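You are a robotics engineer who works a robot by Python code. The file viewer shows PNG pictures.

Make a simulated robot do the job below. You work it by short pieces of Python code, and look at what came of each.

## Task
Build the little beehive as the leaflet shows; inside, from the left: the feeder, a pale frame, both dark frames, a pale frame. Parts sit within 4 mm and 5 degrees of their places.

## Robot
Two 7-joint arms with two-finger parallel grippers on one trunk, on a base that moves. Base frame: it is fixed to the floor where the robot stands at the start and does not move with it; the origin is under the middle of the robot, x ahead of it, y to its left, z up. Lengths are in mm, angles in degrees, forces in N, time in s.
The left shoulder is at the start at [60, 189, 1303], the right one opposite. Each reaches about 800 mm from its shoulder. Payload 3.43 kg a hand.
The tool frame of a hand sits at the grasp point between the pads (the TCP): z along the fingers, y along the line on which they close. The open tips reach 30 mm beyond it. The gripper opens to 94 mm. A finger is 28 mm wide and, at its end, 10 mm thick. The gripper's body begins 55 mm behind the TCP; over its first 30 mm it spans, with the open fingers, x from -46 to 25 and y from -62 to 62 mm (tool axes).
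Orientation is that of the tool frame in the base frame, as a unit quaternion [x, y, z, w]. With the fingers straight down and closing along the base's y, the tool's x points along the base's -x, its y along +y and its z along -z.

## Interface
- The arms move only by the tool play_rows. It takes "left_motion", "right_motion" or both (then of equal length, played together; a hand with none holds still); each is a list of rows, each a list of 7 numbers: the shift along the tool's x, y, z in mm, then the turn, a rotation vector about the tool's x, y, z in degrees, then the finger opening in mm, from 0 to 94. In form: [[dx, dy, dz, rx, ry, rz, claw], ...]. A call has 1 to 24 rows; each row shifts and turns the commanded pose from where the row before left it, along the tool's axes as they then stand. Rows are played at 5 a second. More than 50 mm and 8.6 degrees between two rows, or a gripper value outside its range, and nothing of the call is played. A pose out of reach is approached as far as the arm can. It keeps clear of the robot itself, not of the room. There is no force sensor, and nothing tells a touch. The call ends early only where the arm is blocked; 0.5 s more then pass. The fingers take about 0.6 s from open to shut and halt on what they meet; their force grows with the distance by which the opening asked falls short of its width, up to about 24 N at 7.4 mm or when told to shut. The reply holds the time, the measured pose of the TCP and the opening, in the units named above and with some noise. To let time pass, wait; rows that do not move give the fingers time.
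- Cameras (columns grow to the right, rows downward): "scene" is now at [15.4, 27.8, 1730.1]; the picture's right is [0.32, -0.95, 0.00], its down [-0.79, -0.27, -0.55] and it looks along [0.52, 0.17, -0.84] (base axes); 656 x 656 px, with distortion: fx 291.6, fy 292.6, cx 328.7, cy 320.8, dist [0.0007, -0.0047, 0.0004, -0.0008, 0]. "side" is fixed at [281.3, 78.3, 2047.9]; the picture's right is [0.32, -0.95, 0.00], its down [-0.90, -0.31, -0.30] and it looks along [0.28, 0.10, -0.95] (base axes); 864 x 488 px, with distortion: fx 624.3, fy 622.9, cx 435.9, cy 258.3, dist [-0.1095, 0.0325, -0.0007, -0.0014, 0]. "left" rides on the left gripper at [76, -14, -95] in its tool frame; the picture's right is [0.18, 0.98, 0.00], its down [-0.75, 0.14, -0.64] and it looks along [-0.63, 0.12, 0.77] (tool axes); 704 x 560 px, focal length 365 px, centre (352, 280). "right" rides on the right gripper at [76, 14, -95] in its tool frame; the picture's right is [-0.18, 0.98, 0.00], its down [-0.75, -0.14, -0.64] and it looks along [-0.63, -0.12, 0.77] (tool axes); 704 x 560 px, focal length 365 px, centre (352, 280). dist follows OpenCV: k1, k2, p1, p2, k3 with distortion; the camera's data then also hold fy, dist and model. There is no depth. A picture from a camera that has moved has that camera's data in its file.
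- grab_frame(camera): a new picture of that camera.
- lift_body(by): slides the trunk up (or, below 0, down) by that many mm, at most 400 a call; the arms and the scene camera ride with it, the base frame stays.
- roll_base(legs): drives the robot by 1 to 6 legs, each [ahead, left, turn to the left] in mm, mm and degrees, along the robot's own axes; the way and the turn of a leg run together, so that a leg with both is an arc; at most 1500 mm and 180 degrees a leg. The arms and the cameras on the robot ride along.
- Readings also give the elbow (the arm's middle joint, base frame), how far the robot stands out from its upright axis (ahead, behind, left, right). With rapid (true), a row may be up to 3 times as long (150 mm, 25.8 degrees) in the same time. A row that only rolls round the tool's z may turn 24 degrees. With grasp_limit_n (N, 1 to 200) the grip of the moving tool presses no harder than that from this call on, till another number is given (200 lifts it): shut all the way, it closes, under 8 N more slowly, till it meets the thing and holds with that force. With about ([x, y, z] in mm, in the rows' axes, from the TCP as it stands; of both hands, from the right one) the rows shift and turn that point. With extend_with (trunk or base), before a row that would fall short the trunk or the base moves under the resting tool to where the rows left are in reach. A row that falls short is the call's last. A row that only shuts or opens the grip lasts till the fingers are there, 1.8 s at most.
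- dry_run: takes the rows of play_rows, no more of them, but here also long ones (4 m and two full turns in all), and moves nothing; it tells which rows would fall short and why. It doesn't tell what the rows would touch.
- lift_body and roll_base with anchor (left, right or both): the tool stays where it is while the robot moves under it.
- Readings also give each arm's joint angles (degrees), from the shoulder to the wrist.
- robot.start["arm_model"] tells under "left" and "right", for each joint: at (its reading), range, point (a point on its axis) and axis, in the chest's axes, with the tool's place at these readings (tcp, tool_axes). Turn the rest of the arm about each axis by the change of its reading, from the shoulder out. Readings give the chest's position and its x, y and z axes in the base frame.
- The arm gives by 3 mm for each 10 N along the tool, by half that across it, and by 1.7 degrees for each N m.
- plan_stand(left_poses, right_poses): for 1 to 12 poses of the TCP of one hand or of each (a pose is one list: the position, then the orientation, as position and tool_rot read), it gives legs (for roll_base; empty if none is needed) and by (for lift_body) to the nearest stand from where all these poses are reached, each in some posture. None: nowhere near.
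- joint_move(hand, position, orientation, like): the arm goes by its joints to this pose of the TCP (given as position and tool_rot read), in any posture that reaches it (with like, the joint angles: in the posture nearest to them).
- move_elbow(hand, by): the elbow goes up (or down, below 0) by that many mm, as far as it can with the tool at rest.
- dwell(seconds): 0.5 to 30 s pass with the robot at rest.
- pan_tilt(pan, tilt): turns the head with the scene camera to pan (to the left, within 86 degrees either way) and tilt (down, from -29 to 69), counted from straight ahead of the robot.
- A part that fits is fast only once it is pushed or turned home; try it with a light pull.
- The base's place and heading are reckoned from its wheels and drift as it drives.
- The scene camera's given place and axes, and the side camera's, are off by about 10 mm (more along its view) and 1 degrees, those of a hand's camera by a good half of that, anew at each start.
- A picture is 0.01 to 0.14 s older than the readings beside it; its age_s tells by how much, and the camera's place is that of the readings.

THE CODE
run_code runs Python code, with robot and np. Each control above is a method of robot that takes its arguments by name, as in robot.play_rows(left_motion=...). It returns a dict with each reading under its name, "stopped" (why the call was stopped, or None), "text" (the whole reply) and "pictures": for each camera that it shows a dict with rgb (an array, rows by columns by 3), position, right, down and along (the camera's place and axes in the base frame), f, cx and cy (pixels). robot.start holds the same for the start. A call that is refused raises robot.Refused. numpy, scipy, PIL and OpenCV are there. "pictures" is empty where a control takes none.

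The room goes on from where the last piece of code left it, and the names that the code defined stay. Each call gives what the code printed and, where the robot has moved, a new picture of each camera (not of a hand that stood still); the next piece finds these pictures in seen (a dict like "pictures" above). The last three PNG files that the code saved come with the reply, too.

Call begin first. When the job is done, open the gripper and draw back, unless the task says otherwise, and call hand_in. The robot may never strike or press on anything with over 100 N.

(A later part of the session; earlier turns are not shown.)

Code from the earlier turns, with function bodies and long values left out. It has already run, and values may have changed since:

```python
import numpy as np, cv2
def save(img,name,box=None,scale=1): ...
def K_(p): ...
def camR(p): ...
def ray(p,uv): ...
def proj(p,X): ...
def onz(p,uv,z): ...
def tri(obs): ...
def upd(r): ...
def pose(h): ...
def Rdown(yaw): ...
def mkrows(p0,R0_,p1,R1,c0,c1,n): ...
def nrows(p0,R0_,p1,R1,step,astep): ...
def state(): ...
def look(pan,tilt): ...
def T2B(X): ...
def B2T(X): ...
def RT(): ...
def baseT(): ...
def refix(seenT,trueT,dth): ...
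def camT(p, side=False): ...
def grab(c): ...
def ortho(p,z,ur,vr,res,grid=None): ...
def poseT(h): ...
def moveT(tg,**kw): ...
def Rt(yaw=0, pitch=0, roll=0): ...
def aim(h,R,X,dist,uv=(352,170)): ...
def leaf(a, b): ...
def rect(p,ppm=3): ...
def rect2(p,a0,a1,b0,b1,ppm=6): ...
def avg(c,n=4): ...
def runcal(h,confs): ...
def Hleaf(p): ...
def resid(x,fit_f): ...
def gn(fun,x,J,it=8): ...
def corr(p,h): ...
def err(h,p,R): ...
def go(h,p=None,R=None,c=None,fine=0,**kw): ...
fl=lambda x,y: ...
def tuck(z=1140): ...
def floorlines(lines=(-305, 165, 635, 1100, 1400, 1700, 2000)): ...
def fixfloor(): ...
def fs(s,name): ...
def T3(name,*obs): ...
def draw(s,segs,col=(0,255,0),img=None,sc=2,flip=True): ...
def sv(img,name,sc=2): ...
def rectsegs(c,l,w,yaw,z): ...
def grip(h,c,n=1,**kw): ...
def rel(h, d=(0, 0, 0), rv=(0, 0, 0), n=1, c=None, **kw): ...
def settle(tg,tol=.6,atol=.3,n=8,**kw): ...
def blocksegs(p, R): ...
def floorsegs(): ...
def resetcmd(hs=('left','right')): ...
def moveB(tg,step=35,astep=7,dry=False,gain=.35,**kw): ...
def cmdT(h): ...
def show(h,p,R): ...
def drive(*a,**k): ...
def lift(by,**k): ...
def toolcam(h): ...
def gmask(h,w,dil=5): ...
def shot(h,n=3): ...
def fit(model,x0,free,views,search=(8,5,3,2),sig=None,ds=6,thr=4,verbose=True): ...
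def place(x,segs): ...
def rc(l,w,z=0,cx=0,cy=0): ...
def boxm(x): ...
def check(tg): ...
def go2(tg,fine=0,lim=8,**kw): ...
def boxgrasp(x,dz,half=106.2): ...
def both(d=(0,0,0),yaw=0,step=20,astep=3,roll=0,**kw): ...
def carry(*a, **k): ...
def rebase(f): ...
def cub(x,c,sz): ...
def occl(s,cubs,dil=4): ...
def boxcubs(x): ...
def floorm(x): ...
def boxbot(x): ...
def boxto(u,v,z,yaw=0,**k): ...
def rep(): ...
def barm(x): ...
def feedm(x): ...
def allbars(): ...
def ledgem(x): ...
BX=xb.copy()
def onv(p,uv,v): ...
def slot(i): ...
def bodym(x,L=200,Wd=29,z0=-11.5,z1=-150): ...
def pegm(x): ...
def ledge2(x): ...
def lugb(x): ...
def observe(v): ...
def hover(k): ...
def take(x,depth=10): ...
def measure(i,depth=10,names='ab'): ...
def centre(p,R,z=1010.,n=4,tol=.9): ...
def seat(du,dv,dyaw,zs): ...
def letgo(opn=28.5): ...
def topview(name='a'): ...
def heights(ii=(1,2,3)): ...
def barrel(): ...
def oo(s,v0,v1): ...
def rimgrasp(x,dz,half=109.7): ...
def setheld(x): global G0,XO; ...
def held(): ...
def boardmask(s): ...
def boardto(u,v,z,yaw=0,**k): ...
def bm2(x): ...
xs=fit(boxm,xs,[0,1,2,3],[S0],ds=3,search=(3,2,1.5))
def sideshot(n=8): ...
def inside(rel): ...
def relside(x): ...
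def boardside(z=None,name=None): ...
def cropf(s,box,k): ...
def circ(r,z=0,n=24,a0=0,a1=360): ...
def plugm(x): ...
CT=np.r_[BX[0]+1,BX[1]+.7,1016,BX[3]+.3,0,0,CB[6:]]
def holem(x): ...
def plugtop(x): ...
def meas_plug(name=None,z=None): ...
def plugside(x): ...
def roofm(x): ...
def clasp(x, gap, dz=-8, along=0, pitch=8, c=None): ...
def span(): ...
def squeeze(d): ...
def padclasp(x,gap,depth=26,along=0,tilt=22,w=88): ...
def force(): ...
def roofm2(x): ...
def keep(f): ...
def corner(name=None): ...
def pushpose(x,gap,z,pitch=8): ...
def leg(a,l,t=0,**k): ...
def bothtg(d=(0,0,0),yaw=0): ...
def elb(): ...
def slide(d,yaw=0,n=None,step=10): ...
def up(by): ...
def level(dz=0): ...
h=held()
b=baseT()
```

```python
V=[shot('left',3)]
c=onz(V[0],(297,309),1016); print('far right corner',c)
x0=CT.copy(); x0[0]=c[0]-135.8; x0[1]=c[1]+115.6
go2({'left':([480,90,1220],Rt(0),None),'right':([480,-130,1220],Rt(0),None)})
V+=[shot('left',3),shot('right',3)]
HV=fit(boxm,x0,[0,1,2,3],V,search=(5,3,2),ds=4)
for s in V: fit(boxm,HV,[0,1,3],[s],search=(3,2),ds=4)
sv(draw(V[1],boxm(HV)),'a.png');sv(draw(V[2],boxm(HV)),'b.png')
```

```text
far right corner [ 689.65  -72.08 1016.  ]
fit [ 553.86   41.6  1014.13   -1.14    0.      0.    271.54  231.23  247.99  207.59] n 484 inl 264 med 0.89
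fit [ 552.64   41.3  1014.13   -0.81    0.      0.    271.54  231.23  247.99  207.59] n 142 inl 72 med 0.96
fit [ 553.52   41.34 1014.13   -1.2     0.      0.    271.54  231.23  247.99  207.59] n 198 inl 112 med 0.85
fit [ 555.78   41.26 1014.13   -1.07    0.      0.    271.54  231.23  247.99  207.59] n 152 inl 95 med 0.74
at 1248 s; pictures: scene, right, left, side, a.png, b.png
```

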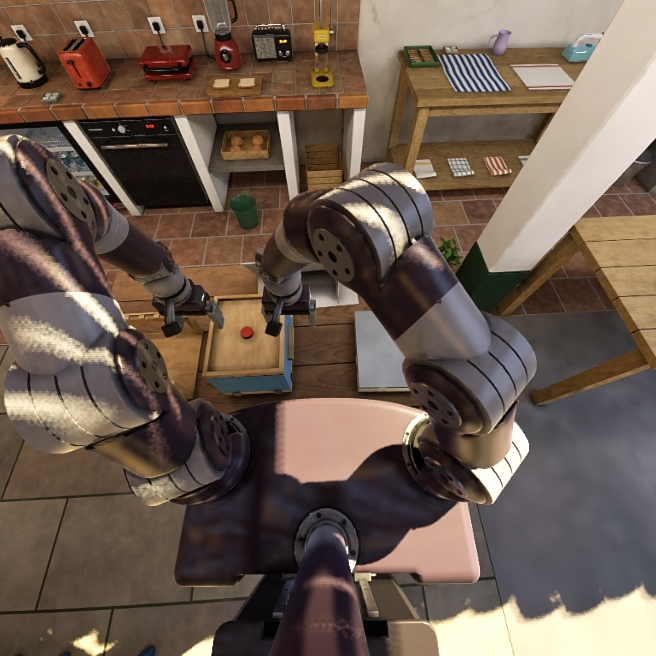

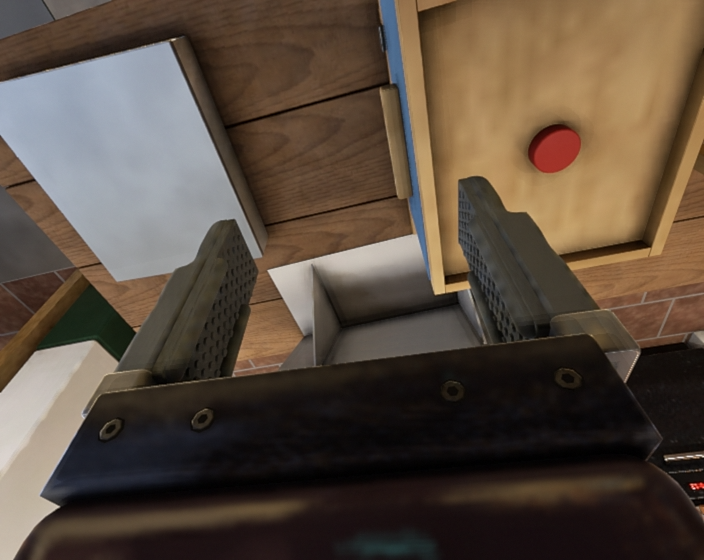

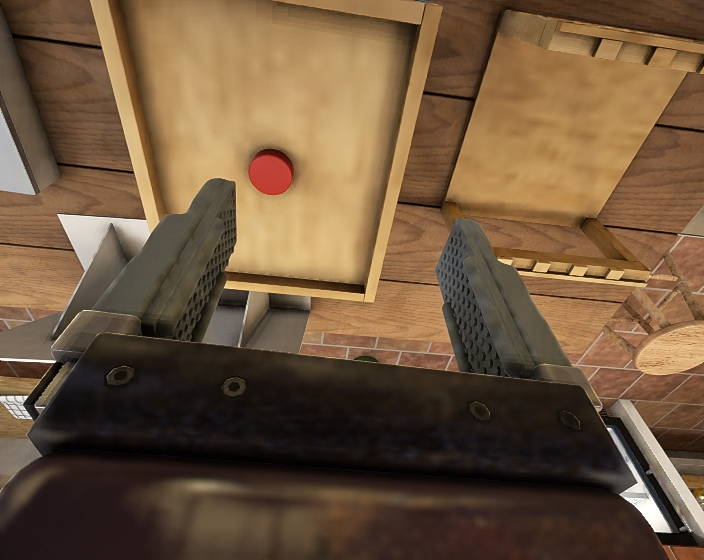

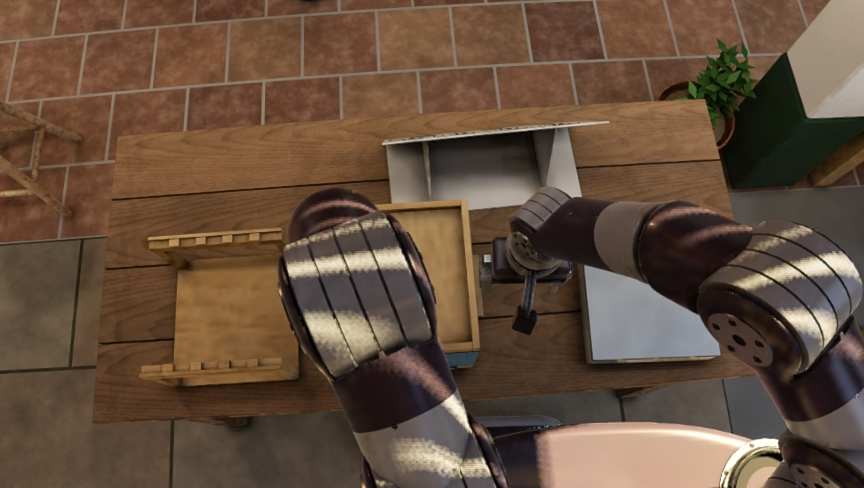

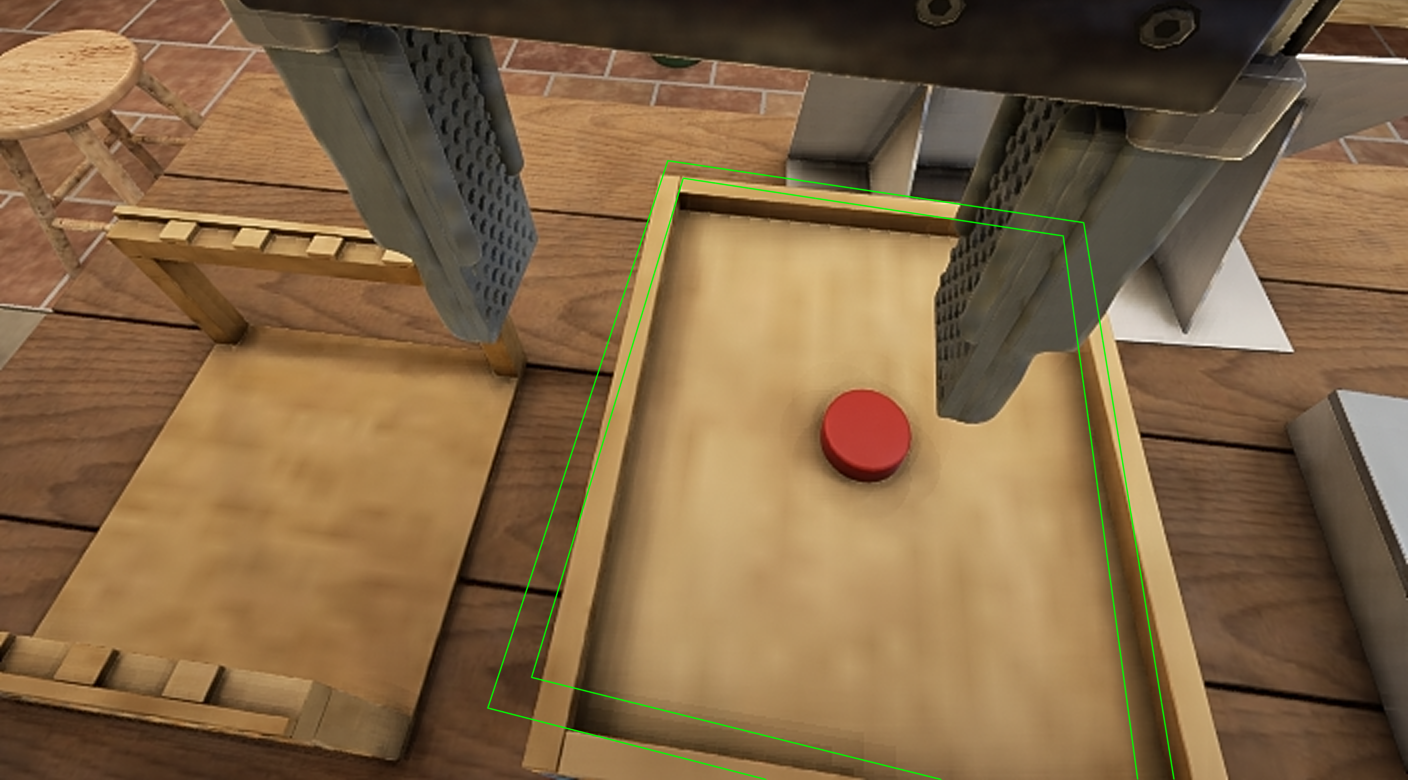

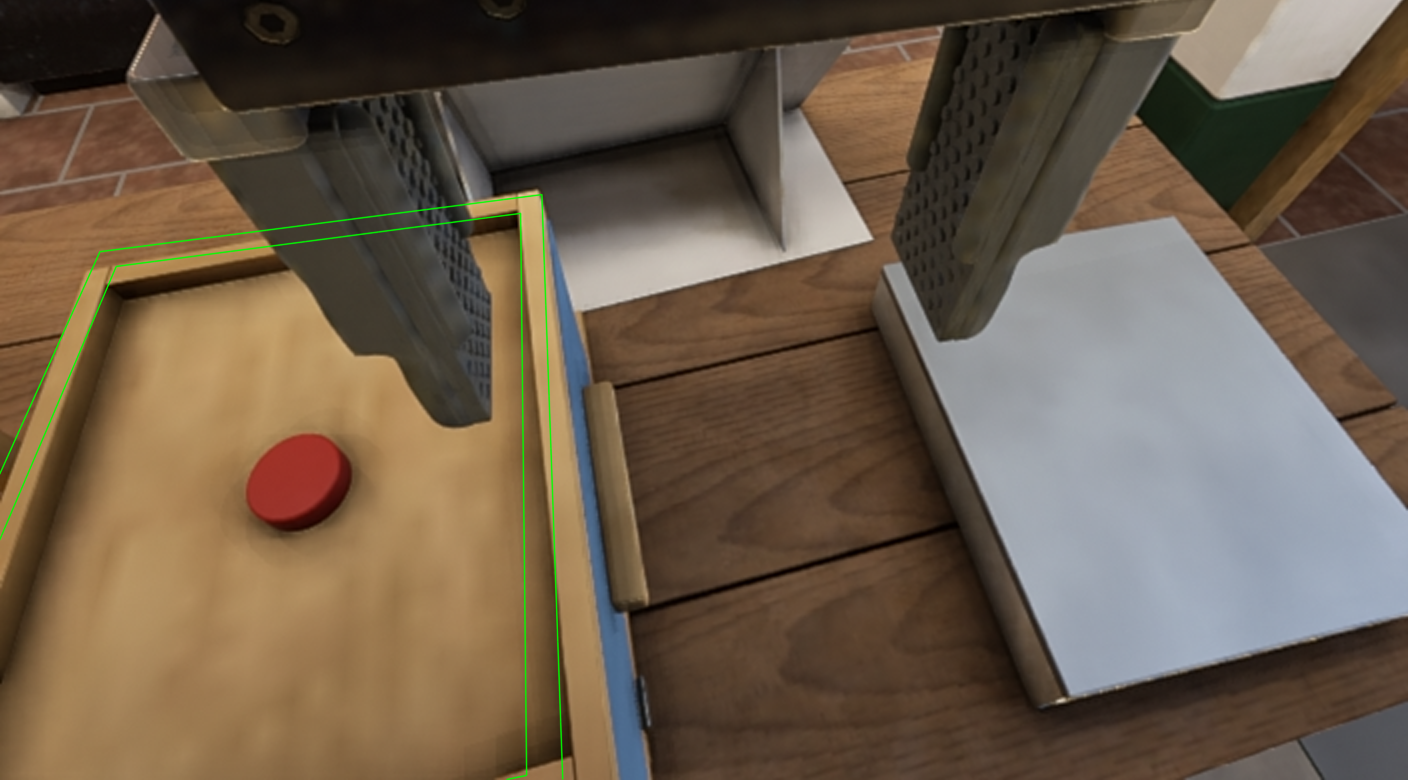

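```python
FLc=onz(V[1],(373,302),1016);NLc=onz(V[1],(441,5),1016);FRc=onz(V[2],(434,294),1016);print(FLc,NLc,FRc,c)
yaw=np.degrees(np.arctan2(*(FLc-NLc)[[1,0]]));cen=(NLc+FRc)/2;print(yaw,cen)
x0=CT.copy();x0[:2]=cen[:2];x0[3]=yaw
HV=fit(boxm,x0,[0,1,2,3],V,search=(4,3,2),ds=4)
for s in V: fit(boxm,HV,[0,1,3],[s],search=(3,2),ds=4)
sv(draw(V[1],boxm(HV)),'a.png');sv(draw(V[2],boxm(HV)),'b.png')
```

```text
[ 678.41  155.45 1016.  ] [ 406.49  141.01 1016.  ] [ 688.61  -75.52 1016.  ] [ 689.65  -72.08 1016.  ]
3.041068871203908 [ 547.55   32.74 1016.  ]
fit [ 546.77   33.17 1017.72    2.69    0.      0.    271.54  231.23  247.99  207.59] n 665 inl 545 med 0.41
fit [ 545.18   34.79 1017.72    3.22    0.      0.    271.54  231.23  247.99  207.59] n 240 inl 177 med 0.4
fit [ 547.87   33.25 1017.72    2.85    0.      0.    271.54  231.23  247.99  207.59] n 299 inl 299 med 0.09
fit [ 546.64   31.98 1017.72    2.91    0.      0.    271.54  231.23  247.99  207.59] n 219 inl 163 med 0.32
at 1248 s; pictures: a.png, b.png
```

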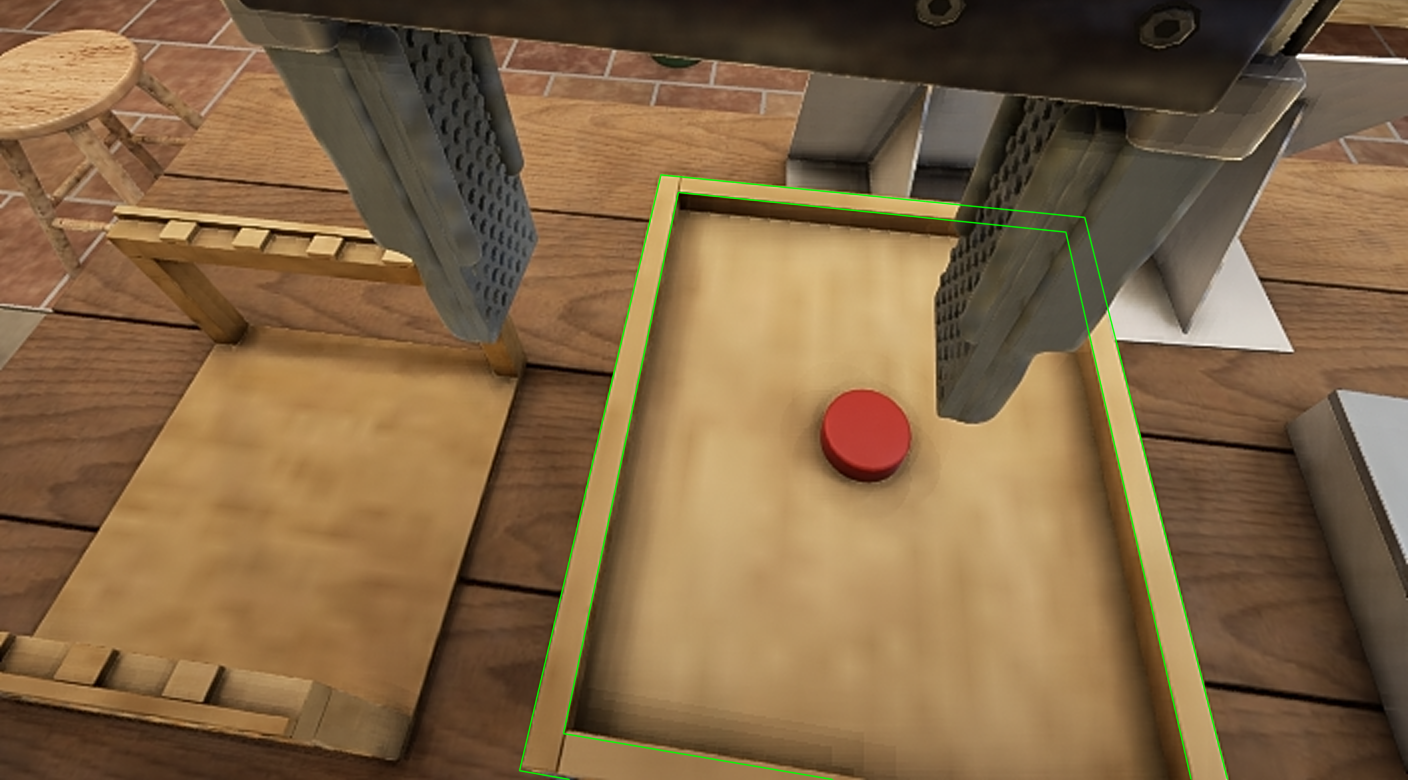

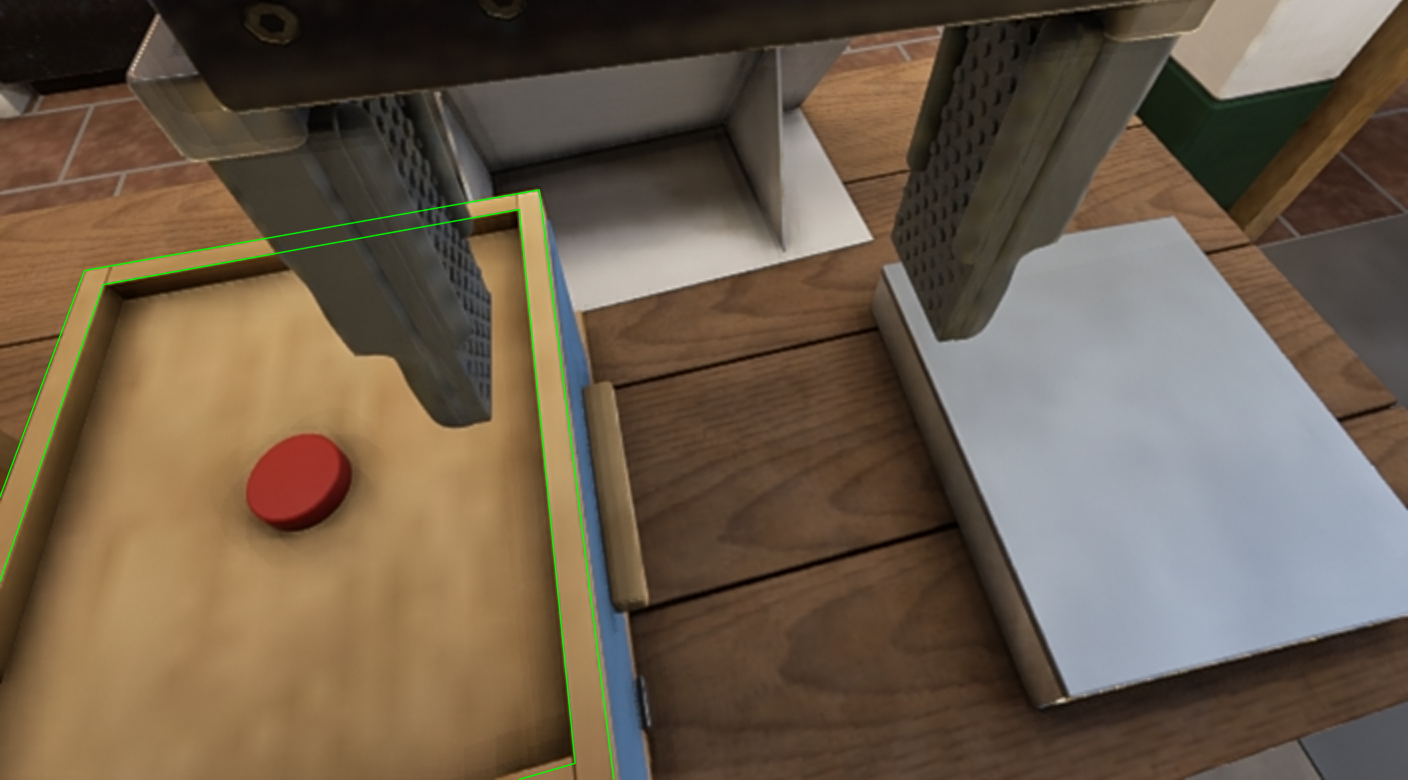

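```python
refix((547.2,33.1),CT[:2],2.9-CT[3]); print(baseT())
go2({'left':([500,-250,1160],Rt(0),None),'right':([480,-520,1130],Rt(0),None)})
sl=shot('left',3);sr=shot('right',3)
o=ortho(sr,840,(300,900),(-750,-150),.6,50); save(o,'a.png')
state()
```

```text
[ 151.75 -231.5    -2.43]
left B [ 822.5  -61.2 1156.3] T [ 502.83 -250.93 1156.3 ] grip 86.0 j [-34.0, 28.4, 28.4, 103.6, 0.1, 19.5, 36.4]
right B [ 988.8 -274.8 1125.5] T [ 482.88 -520.9  1125.5 ] grip 86.2 j [17.3, 26.3, 35.2, 110.9, -0.6, 7.6, -19.3]
base [549.1, -282.3, 39.6] T [ 151.75 -231.5 ] out [406.0, 260.0, 278.0, 338.0] trunk [-981.0, 9.0] t 1250.9
at 1251 s; pictures: scene, right, left, side, a.png
```

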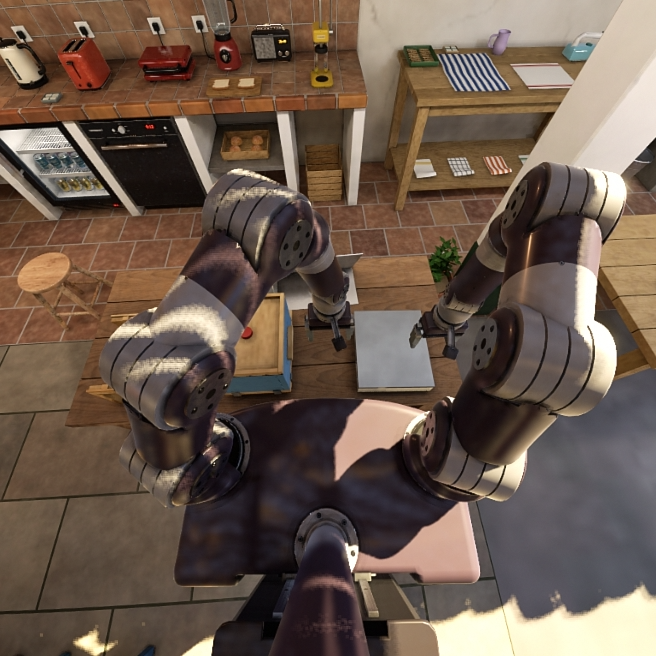

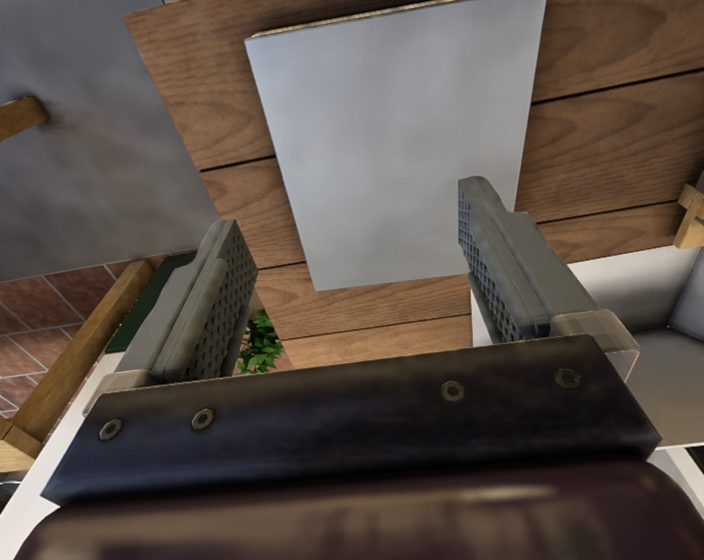

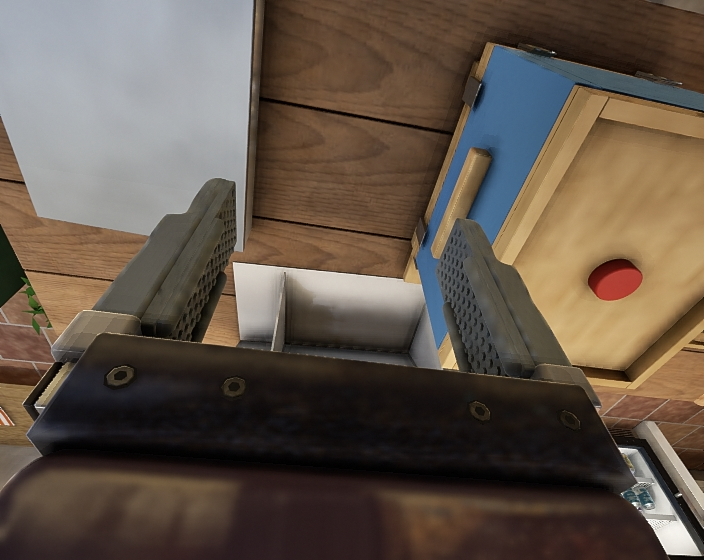

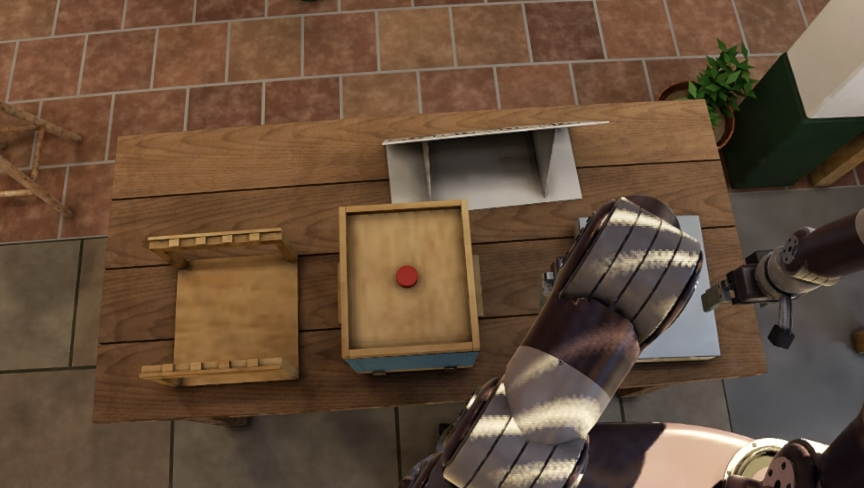

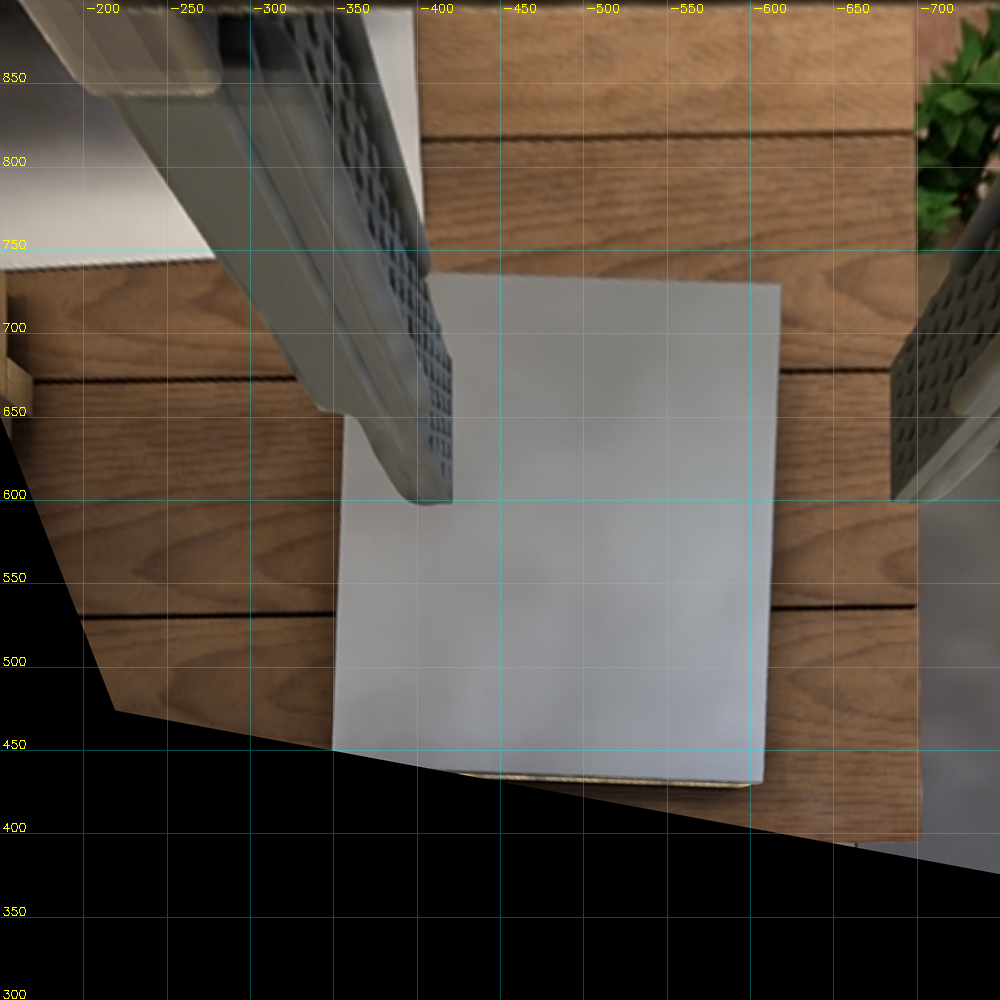

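```python
RF=fit(roofm,[585,-484,840,-2,0,0,300,260],[0,1,2,3],[sl,sr],search=(5,3,2),ds=4)
for s in (sl,sr): fit(roofm,RF,[0,1,3],[s],search=(3,2),ds=4)
go2(padclasp(RF,8,depth=-250,w=86))
lift(-185)
go2(padclasp(RF,6,depth=-12,w=86),fine=1,step=20)
sl=shot('left',4);sr=shot('right',4)
X=fit(roofm,RF,[0,1,2,3],[sl,sr],search=(5,3,2),ds=3)
sv(draw(sl,roofm(X)),'a.png');sv(draw(sr,roofm(X)),'b.png')
state(); print(elb())
```

```text
fit [ 585.79 -483.39  838.48   -2.04    0.      0.    300.    260.  ] n 303 inl 223 med 0.25
fit [ 589.09 -482.02  838.48   -2.58    0.      0.    300.    260.  ] n 107 inl 107 med 0.28
fit [ 585.9  -483.58  838.48   -2.12    0.      0.    300.    260.  ] n 210 inl 203 med 0.1
fit [ 586.22 -481.53  841.21   -1.87    0.      0.    300.    260.  ] n 220 inl 143 med 0.64
left B [970.9 -94.4 894.4] T [ 590.62 -375.1   894.4 ] grip 86.0 j [-32.0, 52.6, 31.4, 66.0, 46.8, 25.3, -9.6]
right B [1109.1 -259.7  895.3] T [ 582.23 -590.4   895.3 ] grip 86.2 j [30.8, 55.5, 23.8, 73.0, 28.1, 42.9, -54.6]
base [549.1, -282.3, 39.7] T [ 151.75 -231.5 ] out [502.0, 260.0, 277.0, 480.0] trunk [-796.0, 194.0] t 1257.6
{'left': array([ 456., -205., 1303.]), 'right': array([ 446., -580., 1311.])}
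at 1258 s; pictures: scene, right, left, side, a.png, b.png
```

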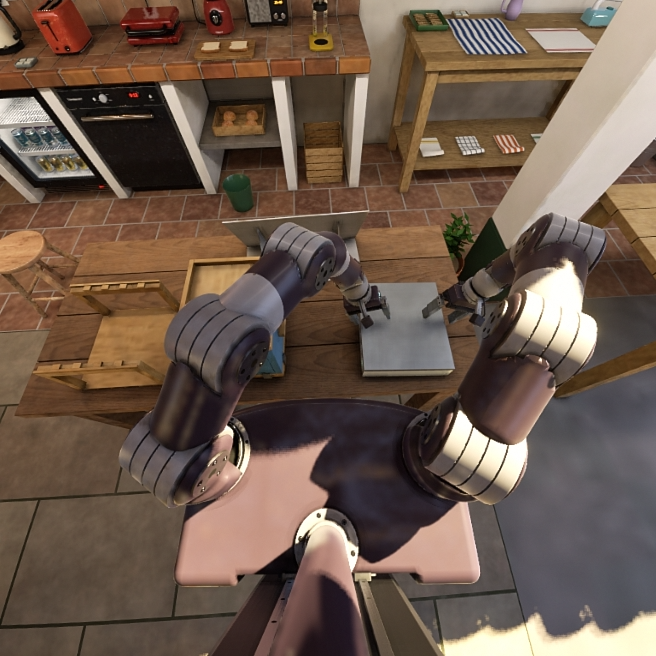

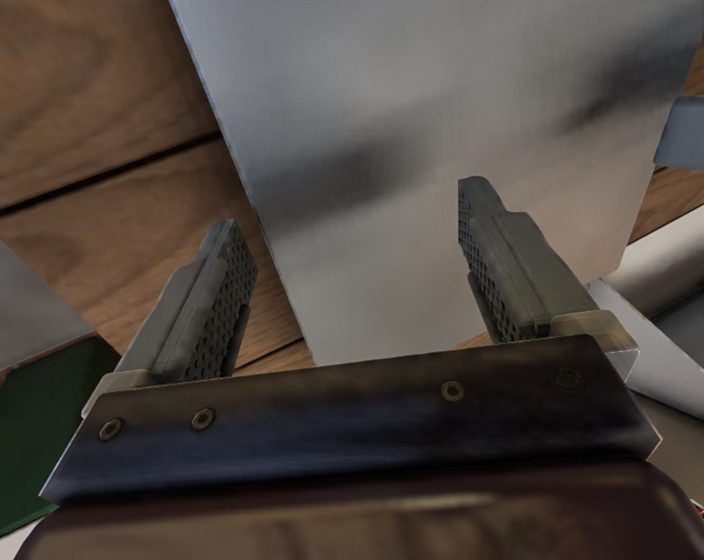

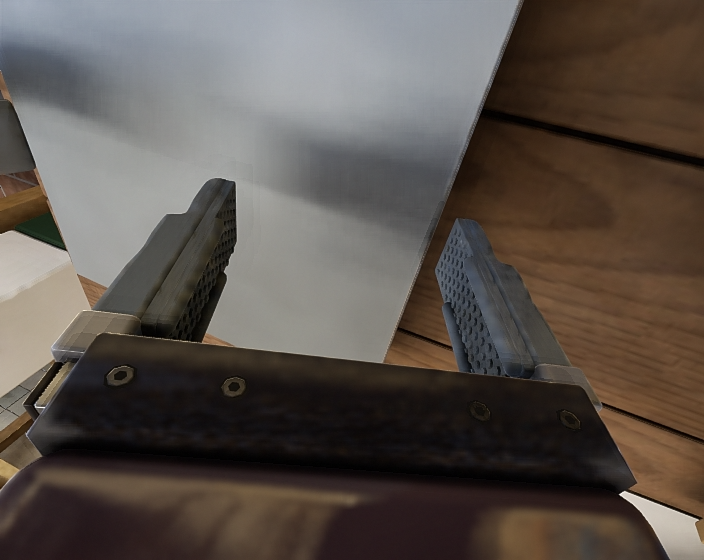

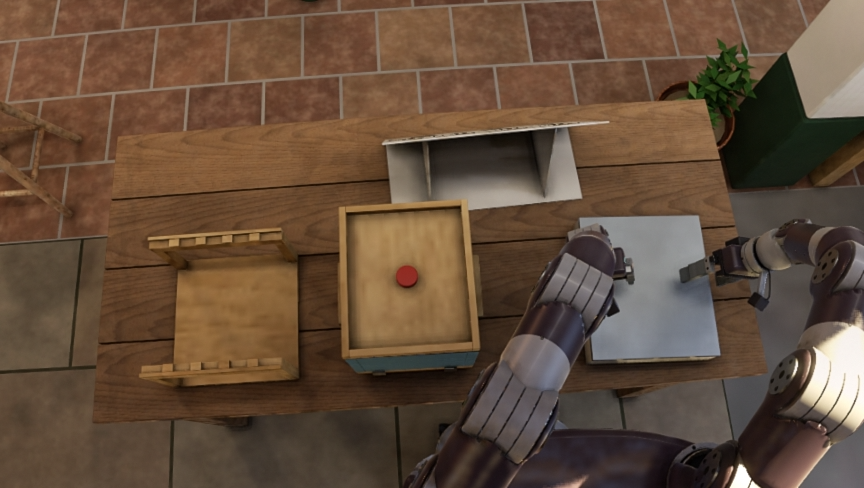

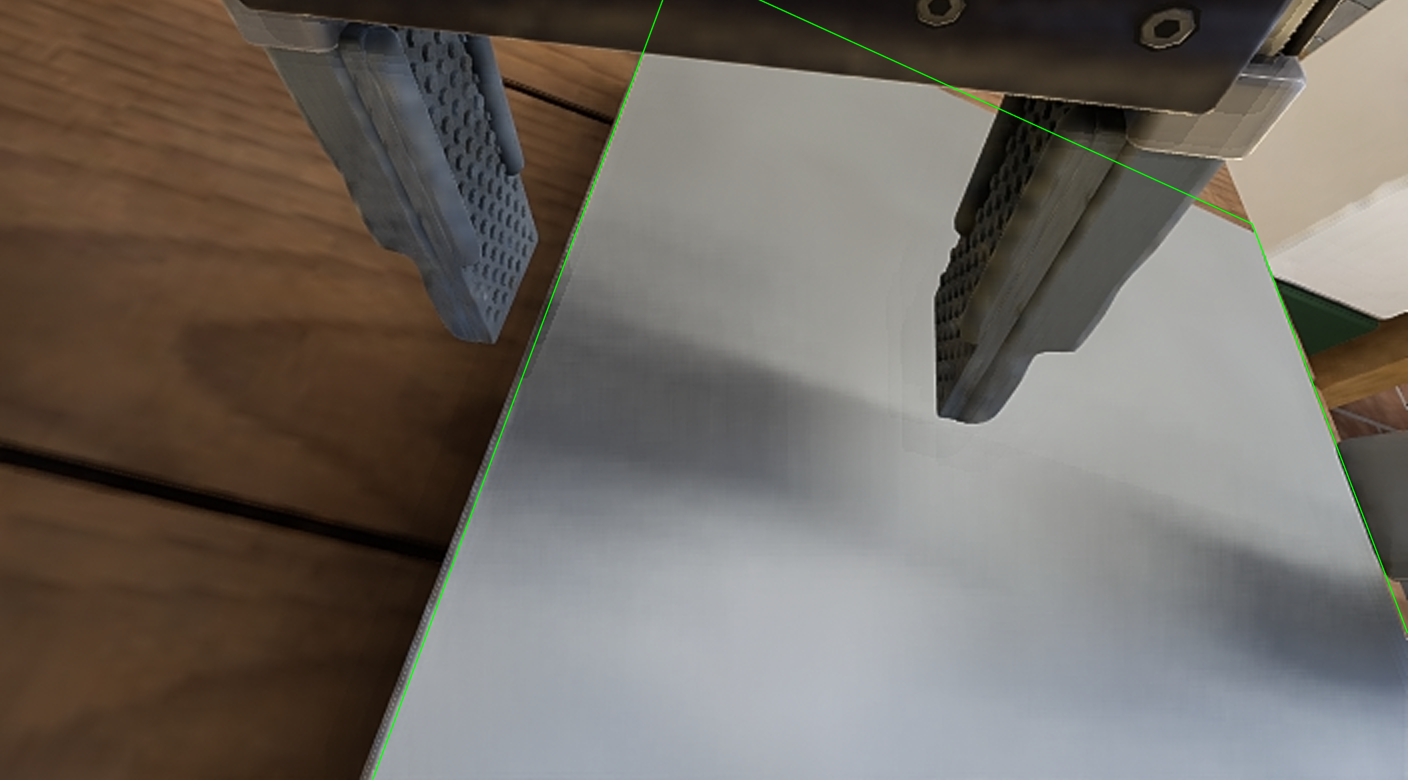

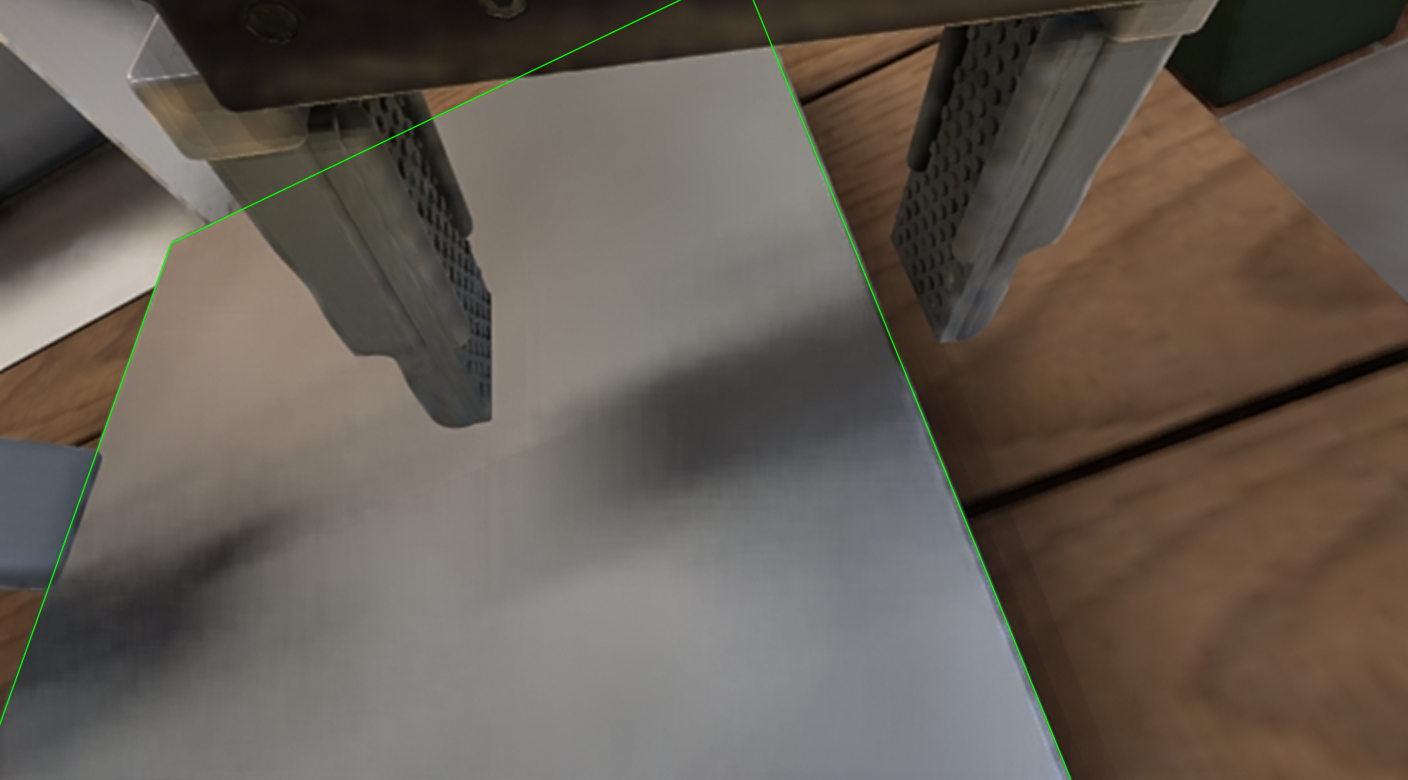

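```python
RF=np.array([586,-482.3,840,-2.0,0,0,300,260.])
go2(padclasp(RF,6,depth=25,w=86),step=10,fine=1)
print(span(),force())
for i in range(12):
    f=force()
    if np.mean(f)>=32: break
    s=squeeze(2.5 if np.mean(f)<18 else 1.5); print(float(s[0]),float(s[1]),force())
setheld(RF)
corner('a.png')
both((0,0,15),step=5)
corner('b.png')
state()
```

```text
(np.float64(215.6), np.float64(215.5), np.float64(0.1)) [0, 1]
212.9 210.5 [0, 1]
206.2 205.5 [0, 1]
201.8 200.5 [0, 1]
200.1 195.5 [3, 5]
198.7 190.5 [12, 10]
198.2 185.5 [17, 16]
195.2 180.5 [25, 25]
194.2 177.5 [30, 30]
191.5 174.5 [32, 33]
roof rel z -1.8 pitch -1.16 roll 0.48 force [32, 33] span 191.5 held [ 586.  -482.3  840.    -2. ]
roof rel z -1.4 pitch -1.35 roll 0.00 force [34, 32] span 192.5 held [ 585.33 -483.04  852.5    -1.85]
left B [ 976.3 -103.7  870.8] T [ 588.38 -385.62  870.8 ] grip 91.2 j [-33.8, 57.9, 29.5, 63.2, 44.7, 23.9, -5.9]
right B [1102.2 -249.3  874.9] T [ 584.08 -578.06  874.9 ] grip 90.9 j [28.5, 56.8, 25.2, 72.7, 28.4, 38.6, -53.5]
base [549.1, -282.3, 39.7] T [ 151.75 -231.5 ] out [504.0, 260.0, 278.0, 460.0] trunk [-796.0, 194.0] t 1265.4
at 1265 s; pictures: scene, right, left, side, a.png, b.png
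```

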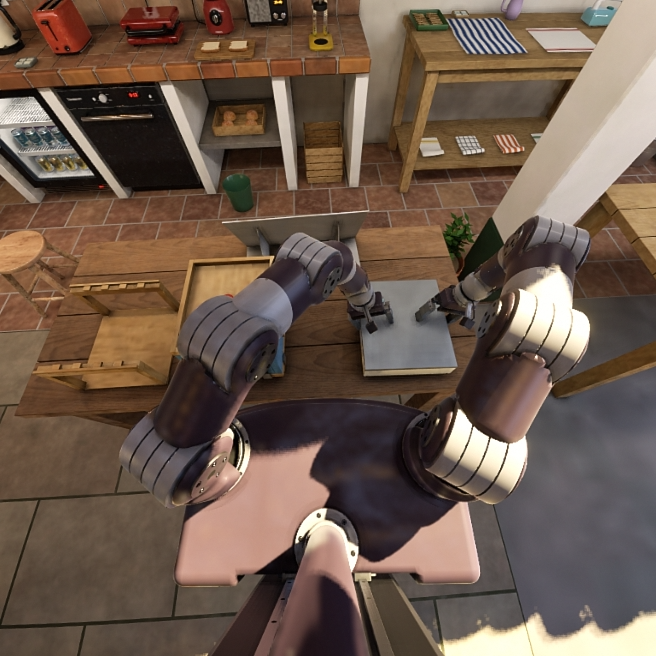

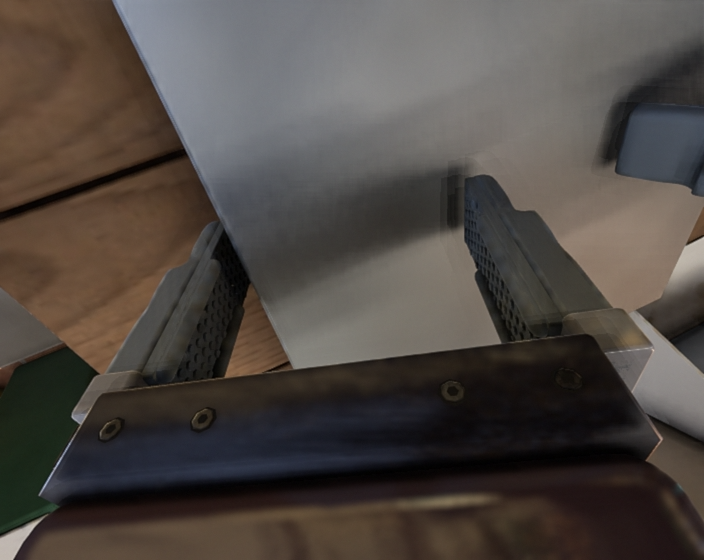

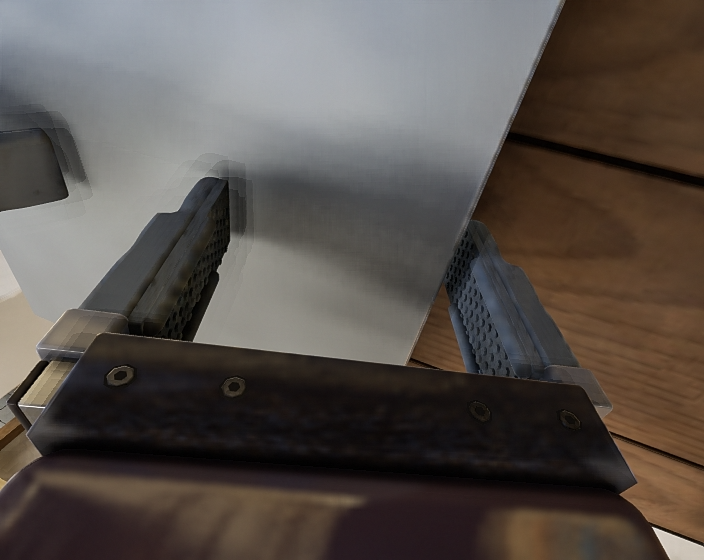

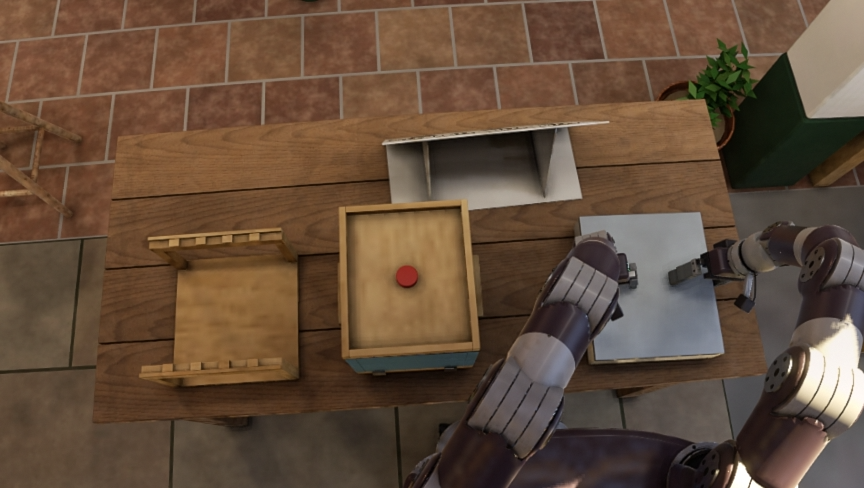

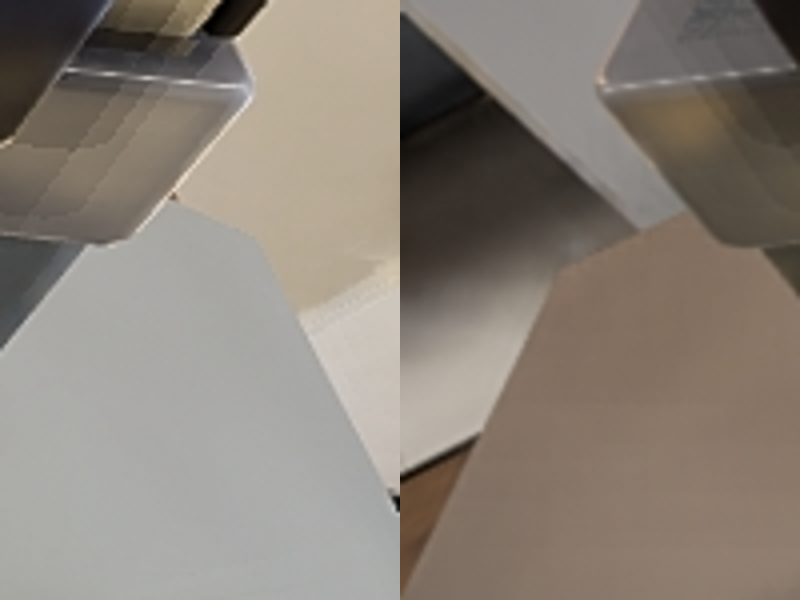

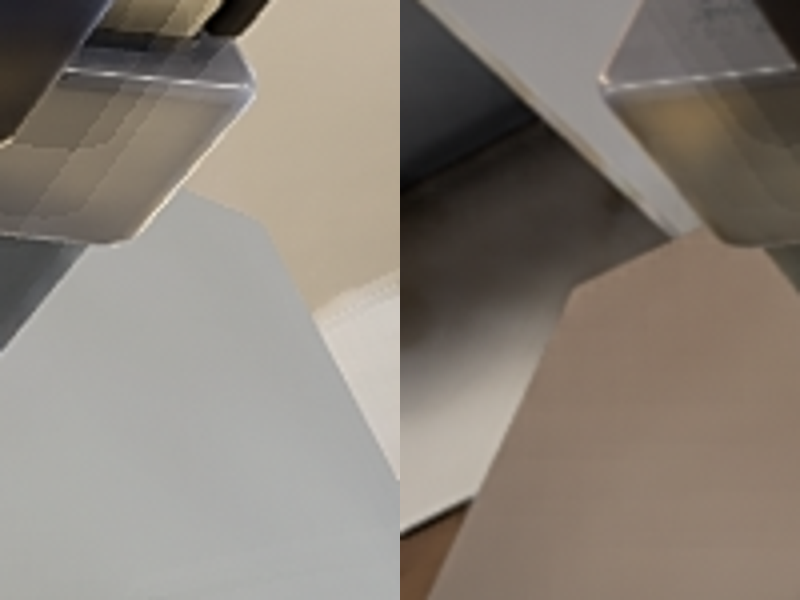

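```python
level(0)
up(185)
h=held(); slide((0,0,1110-h[2]),step=8)
level(0)
print(check(bothtg((-3,484,0),2.2))[0], check(bothtg((-3,484,-85),2.2))[0])
for i in range(2):
    slide((0,120,0)); level(0)
corner('a.png'); state()
```

```text
levelled -2.1 [np.float64(872.5), np.float64(872.5)] [37, 34]
lift 185 held [ 586.61 -483.59 1036.7    -1.35] force [36, 34] 193.6
held [ 585.85 -482.03 1110.95   -1.65] force [33, 30] 193.9 {'left': array([ 443., -209., 1532.]), 'right': array([ 439., -563., 1545.])}
levelled 0.0 [np.float64(1132.4), np.float64(1129.9)] [32, 30]
True True
held [ 586.96 -362.35 1108.9    -2.06] force [34, 32] 193.7 {'left': array([ 454., -138., 1551.]), 'right': array([ 451., -491., 1563.])}
levelled -1.8 [np.float64(1129.3), np.float64(1129.3)] [35, 32]
held [ 587.7  -241.2  1105.9    -2.97] force [40, 38] 191.8 {'left': array([ 461.,  -62., 1557.]), 'right': array([ 458., -410., 1564.])}
levelled -1.5 [np.float64(1128.6), np.float64(1126.9)] [39, 39]
roof rel z 4.4 pitch -1.92 roll -2.16 force [39, 39] span 191.5 held [ 587.33 -240.4  1107.4    -3.21]
left B [ 817.1   78.7 1128.6] T [ 592.67 -143.55 1128.6 ] grip 92.0 j [-2.5, 29.7, 42.9, 85.6, 46.3, 28.3, -40.0]
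right B [ 938.9  -69.1 1126.9] T [ 583.86 -334.87 1126.9 ] grip 92.0 j [-4.5, 36.5, 30.4, 93.8, 50.0, 26.2, -42.2]
base [549.1, -282.3, 39.7] T [ 151.75 -231.5 ] out [493.0, 260.0, 259.0, 259.0] trunk [-981.0, 9.0] t 1281.8
at 1282 s; pictures: scene, right, left, side, a.png
```

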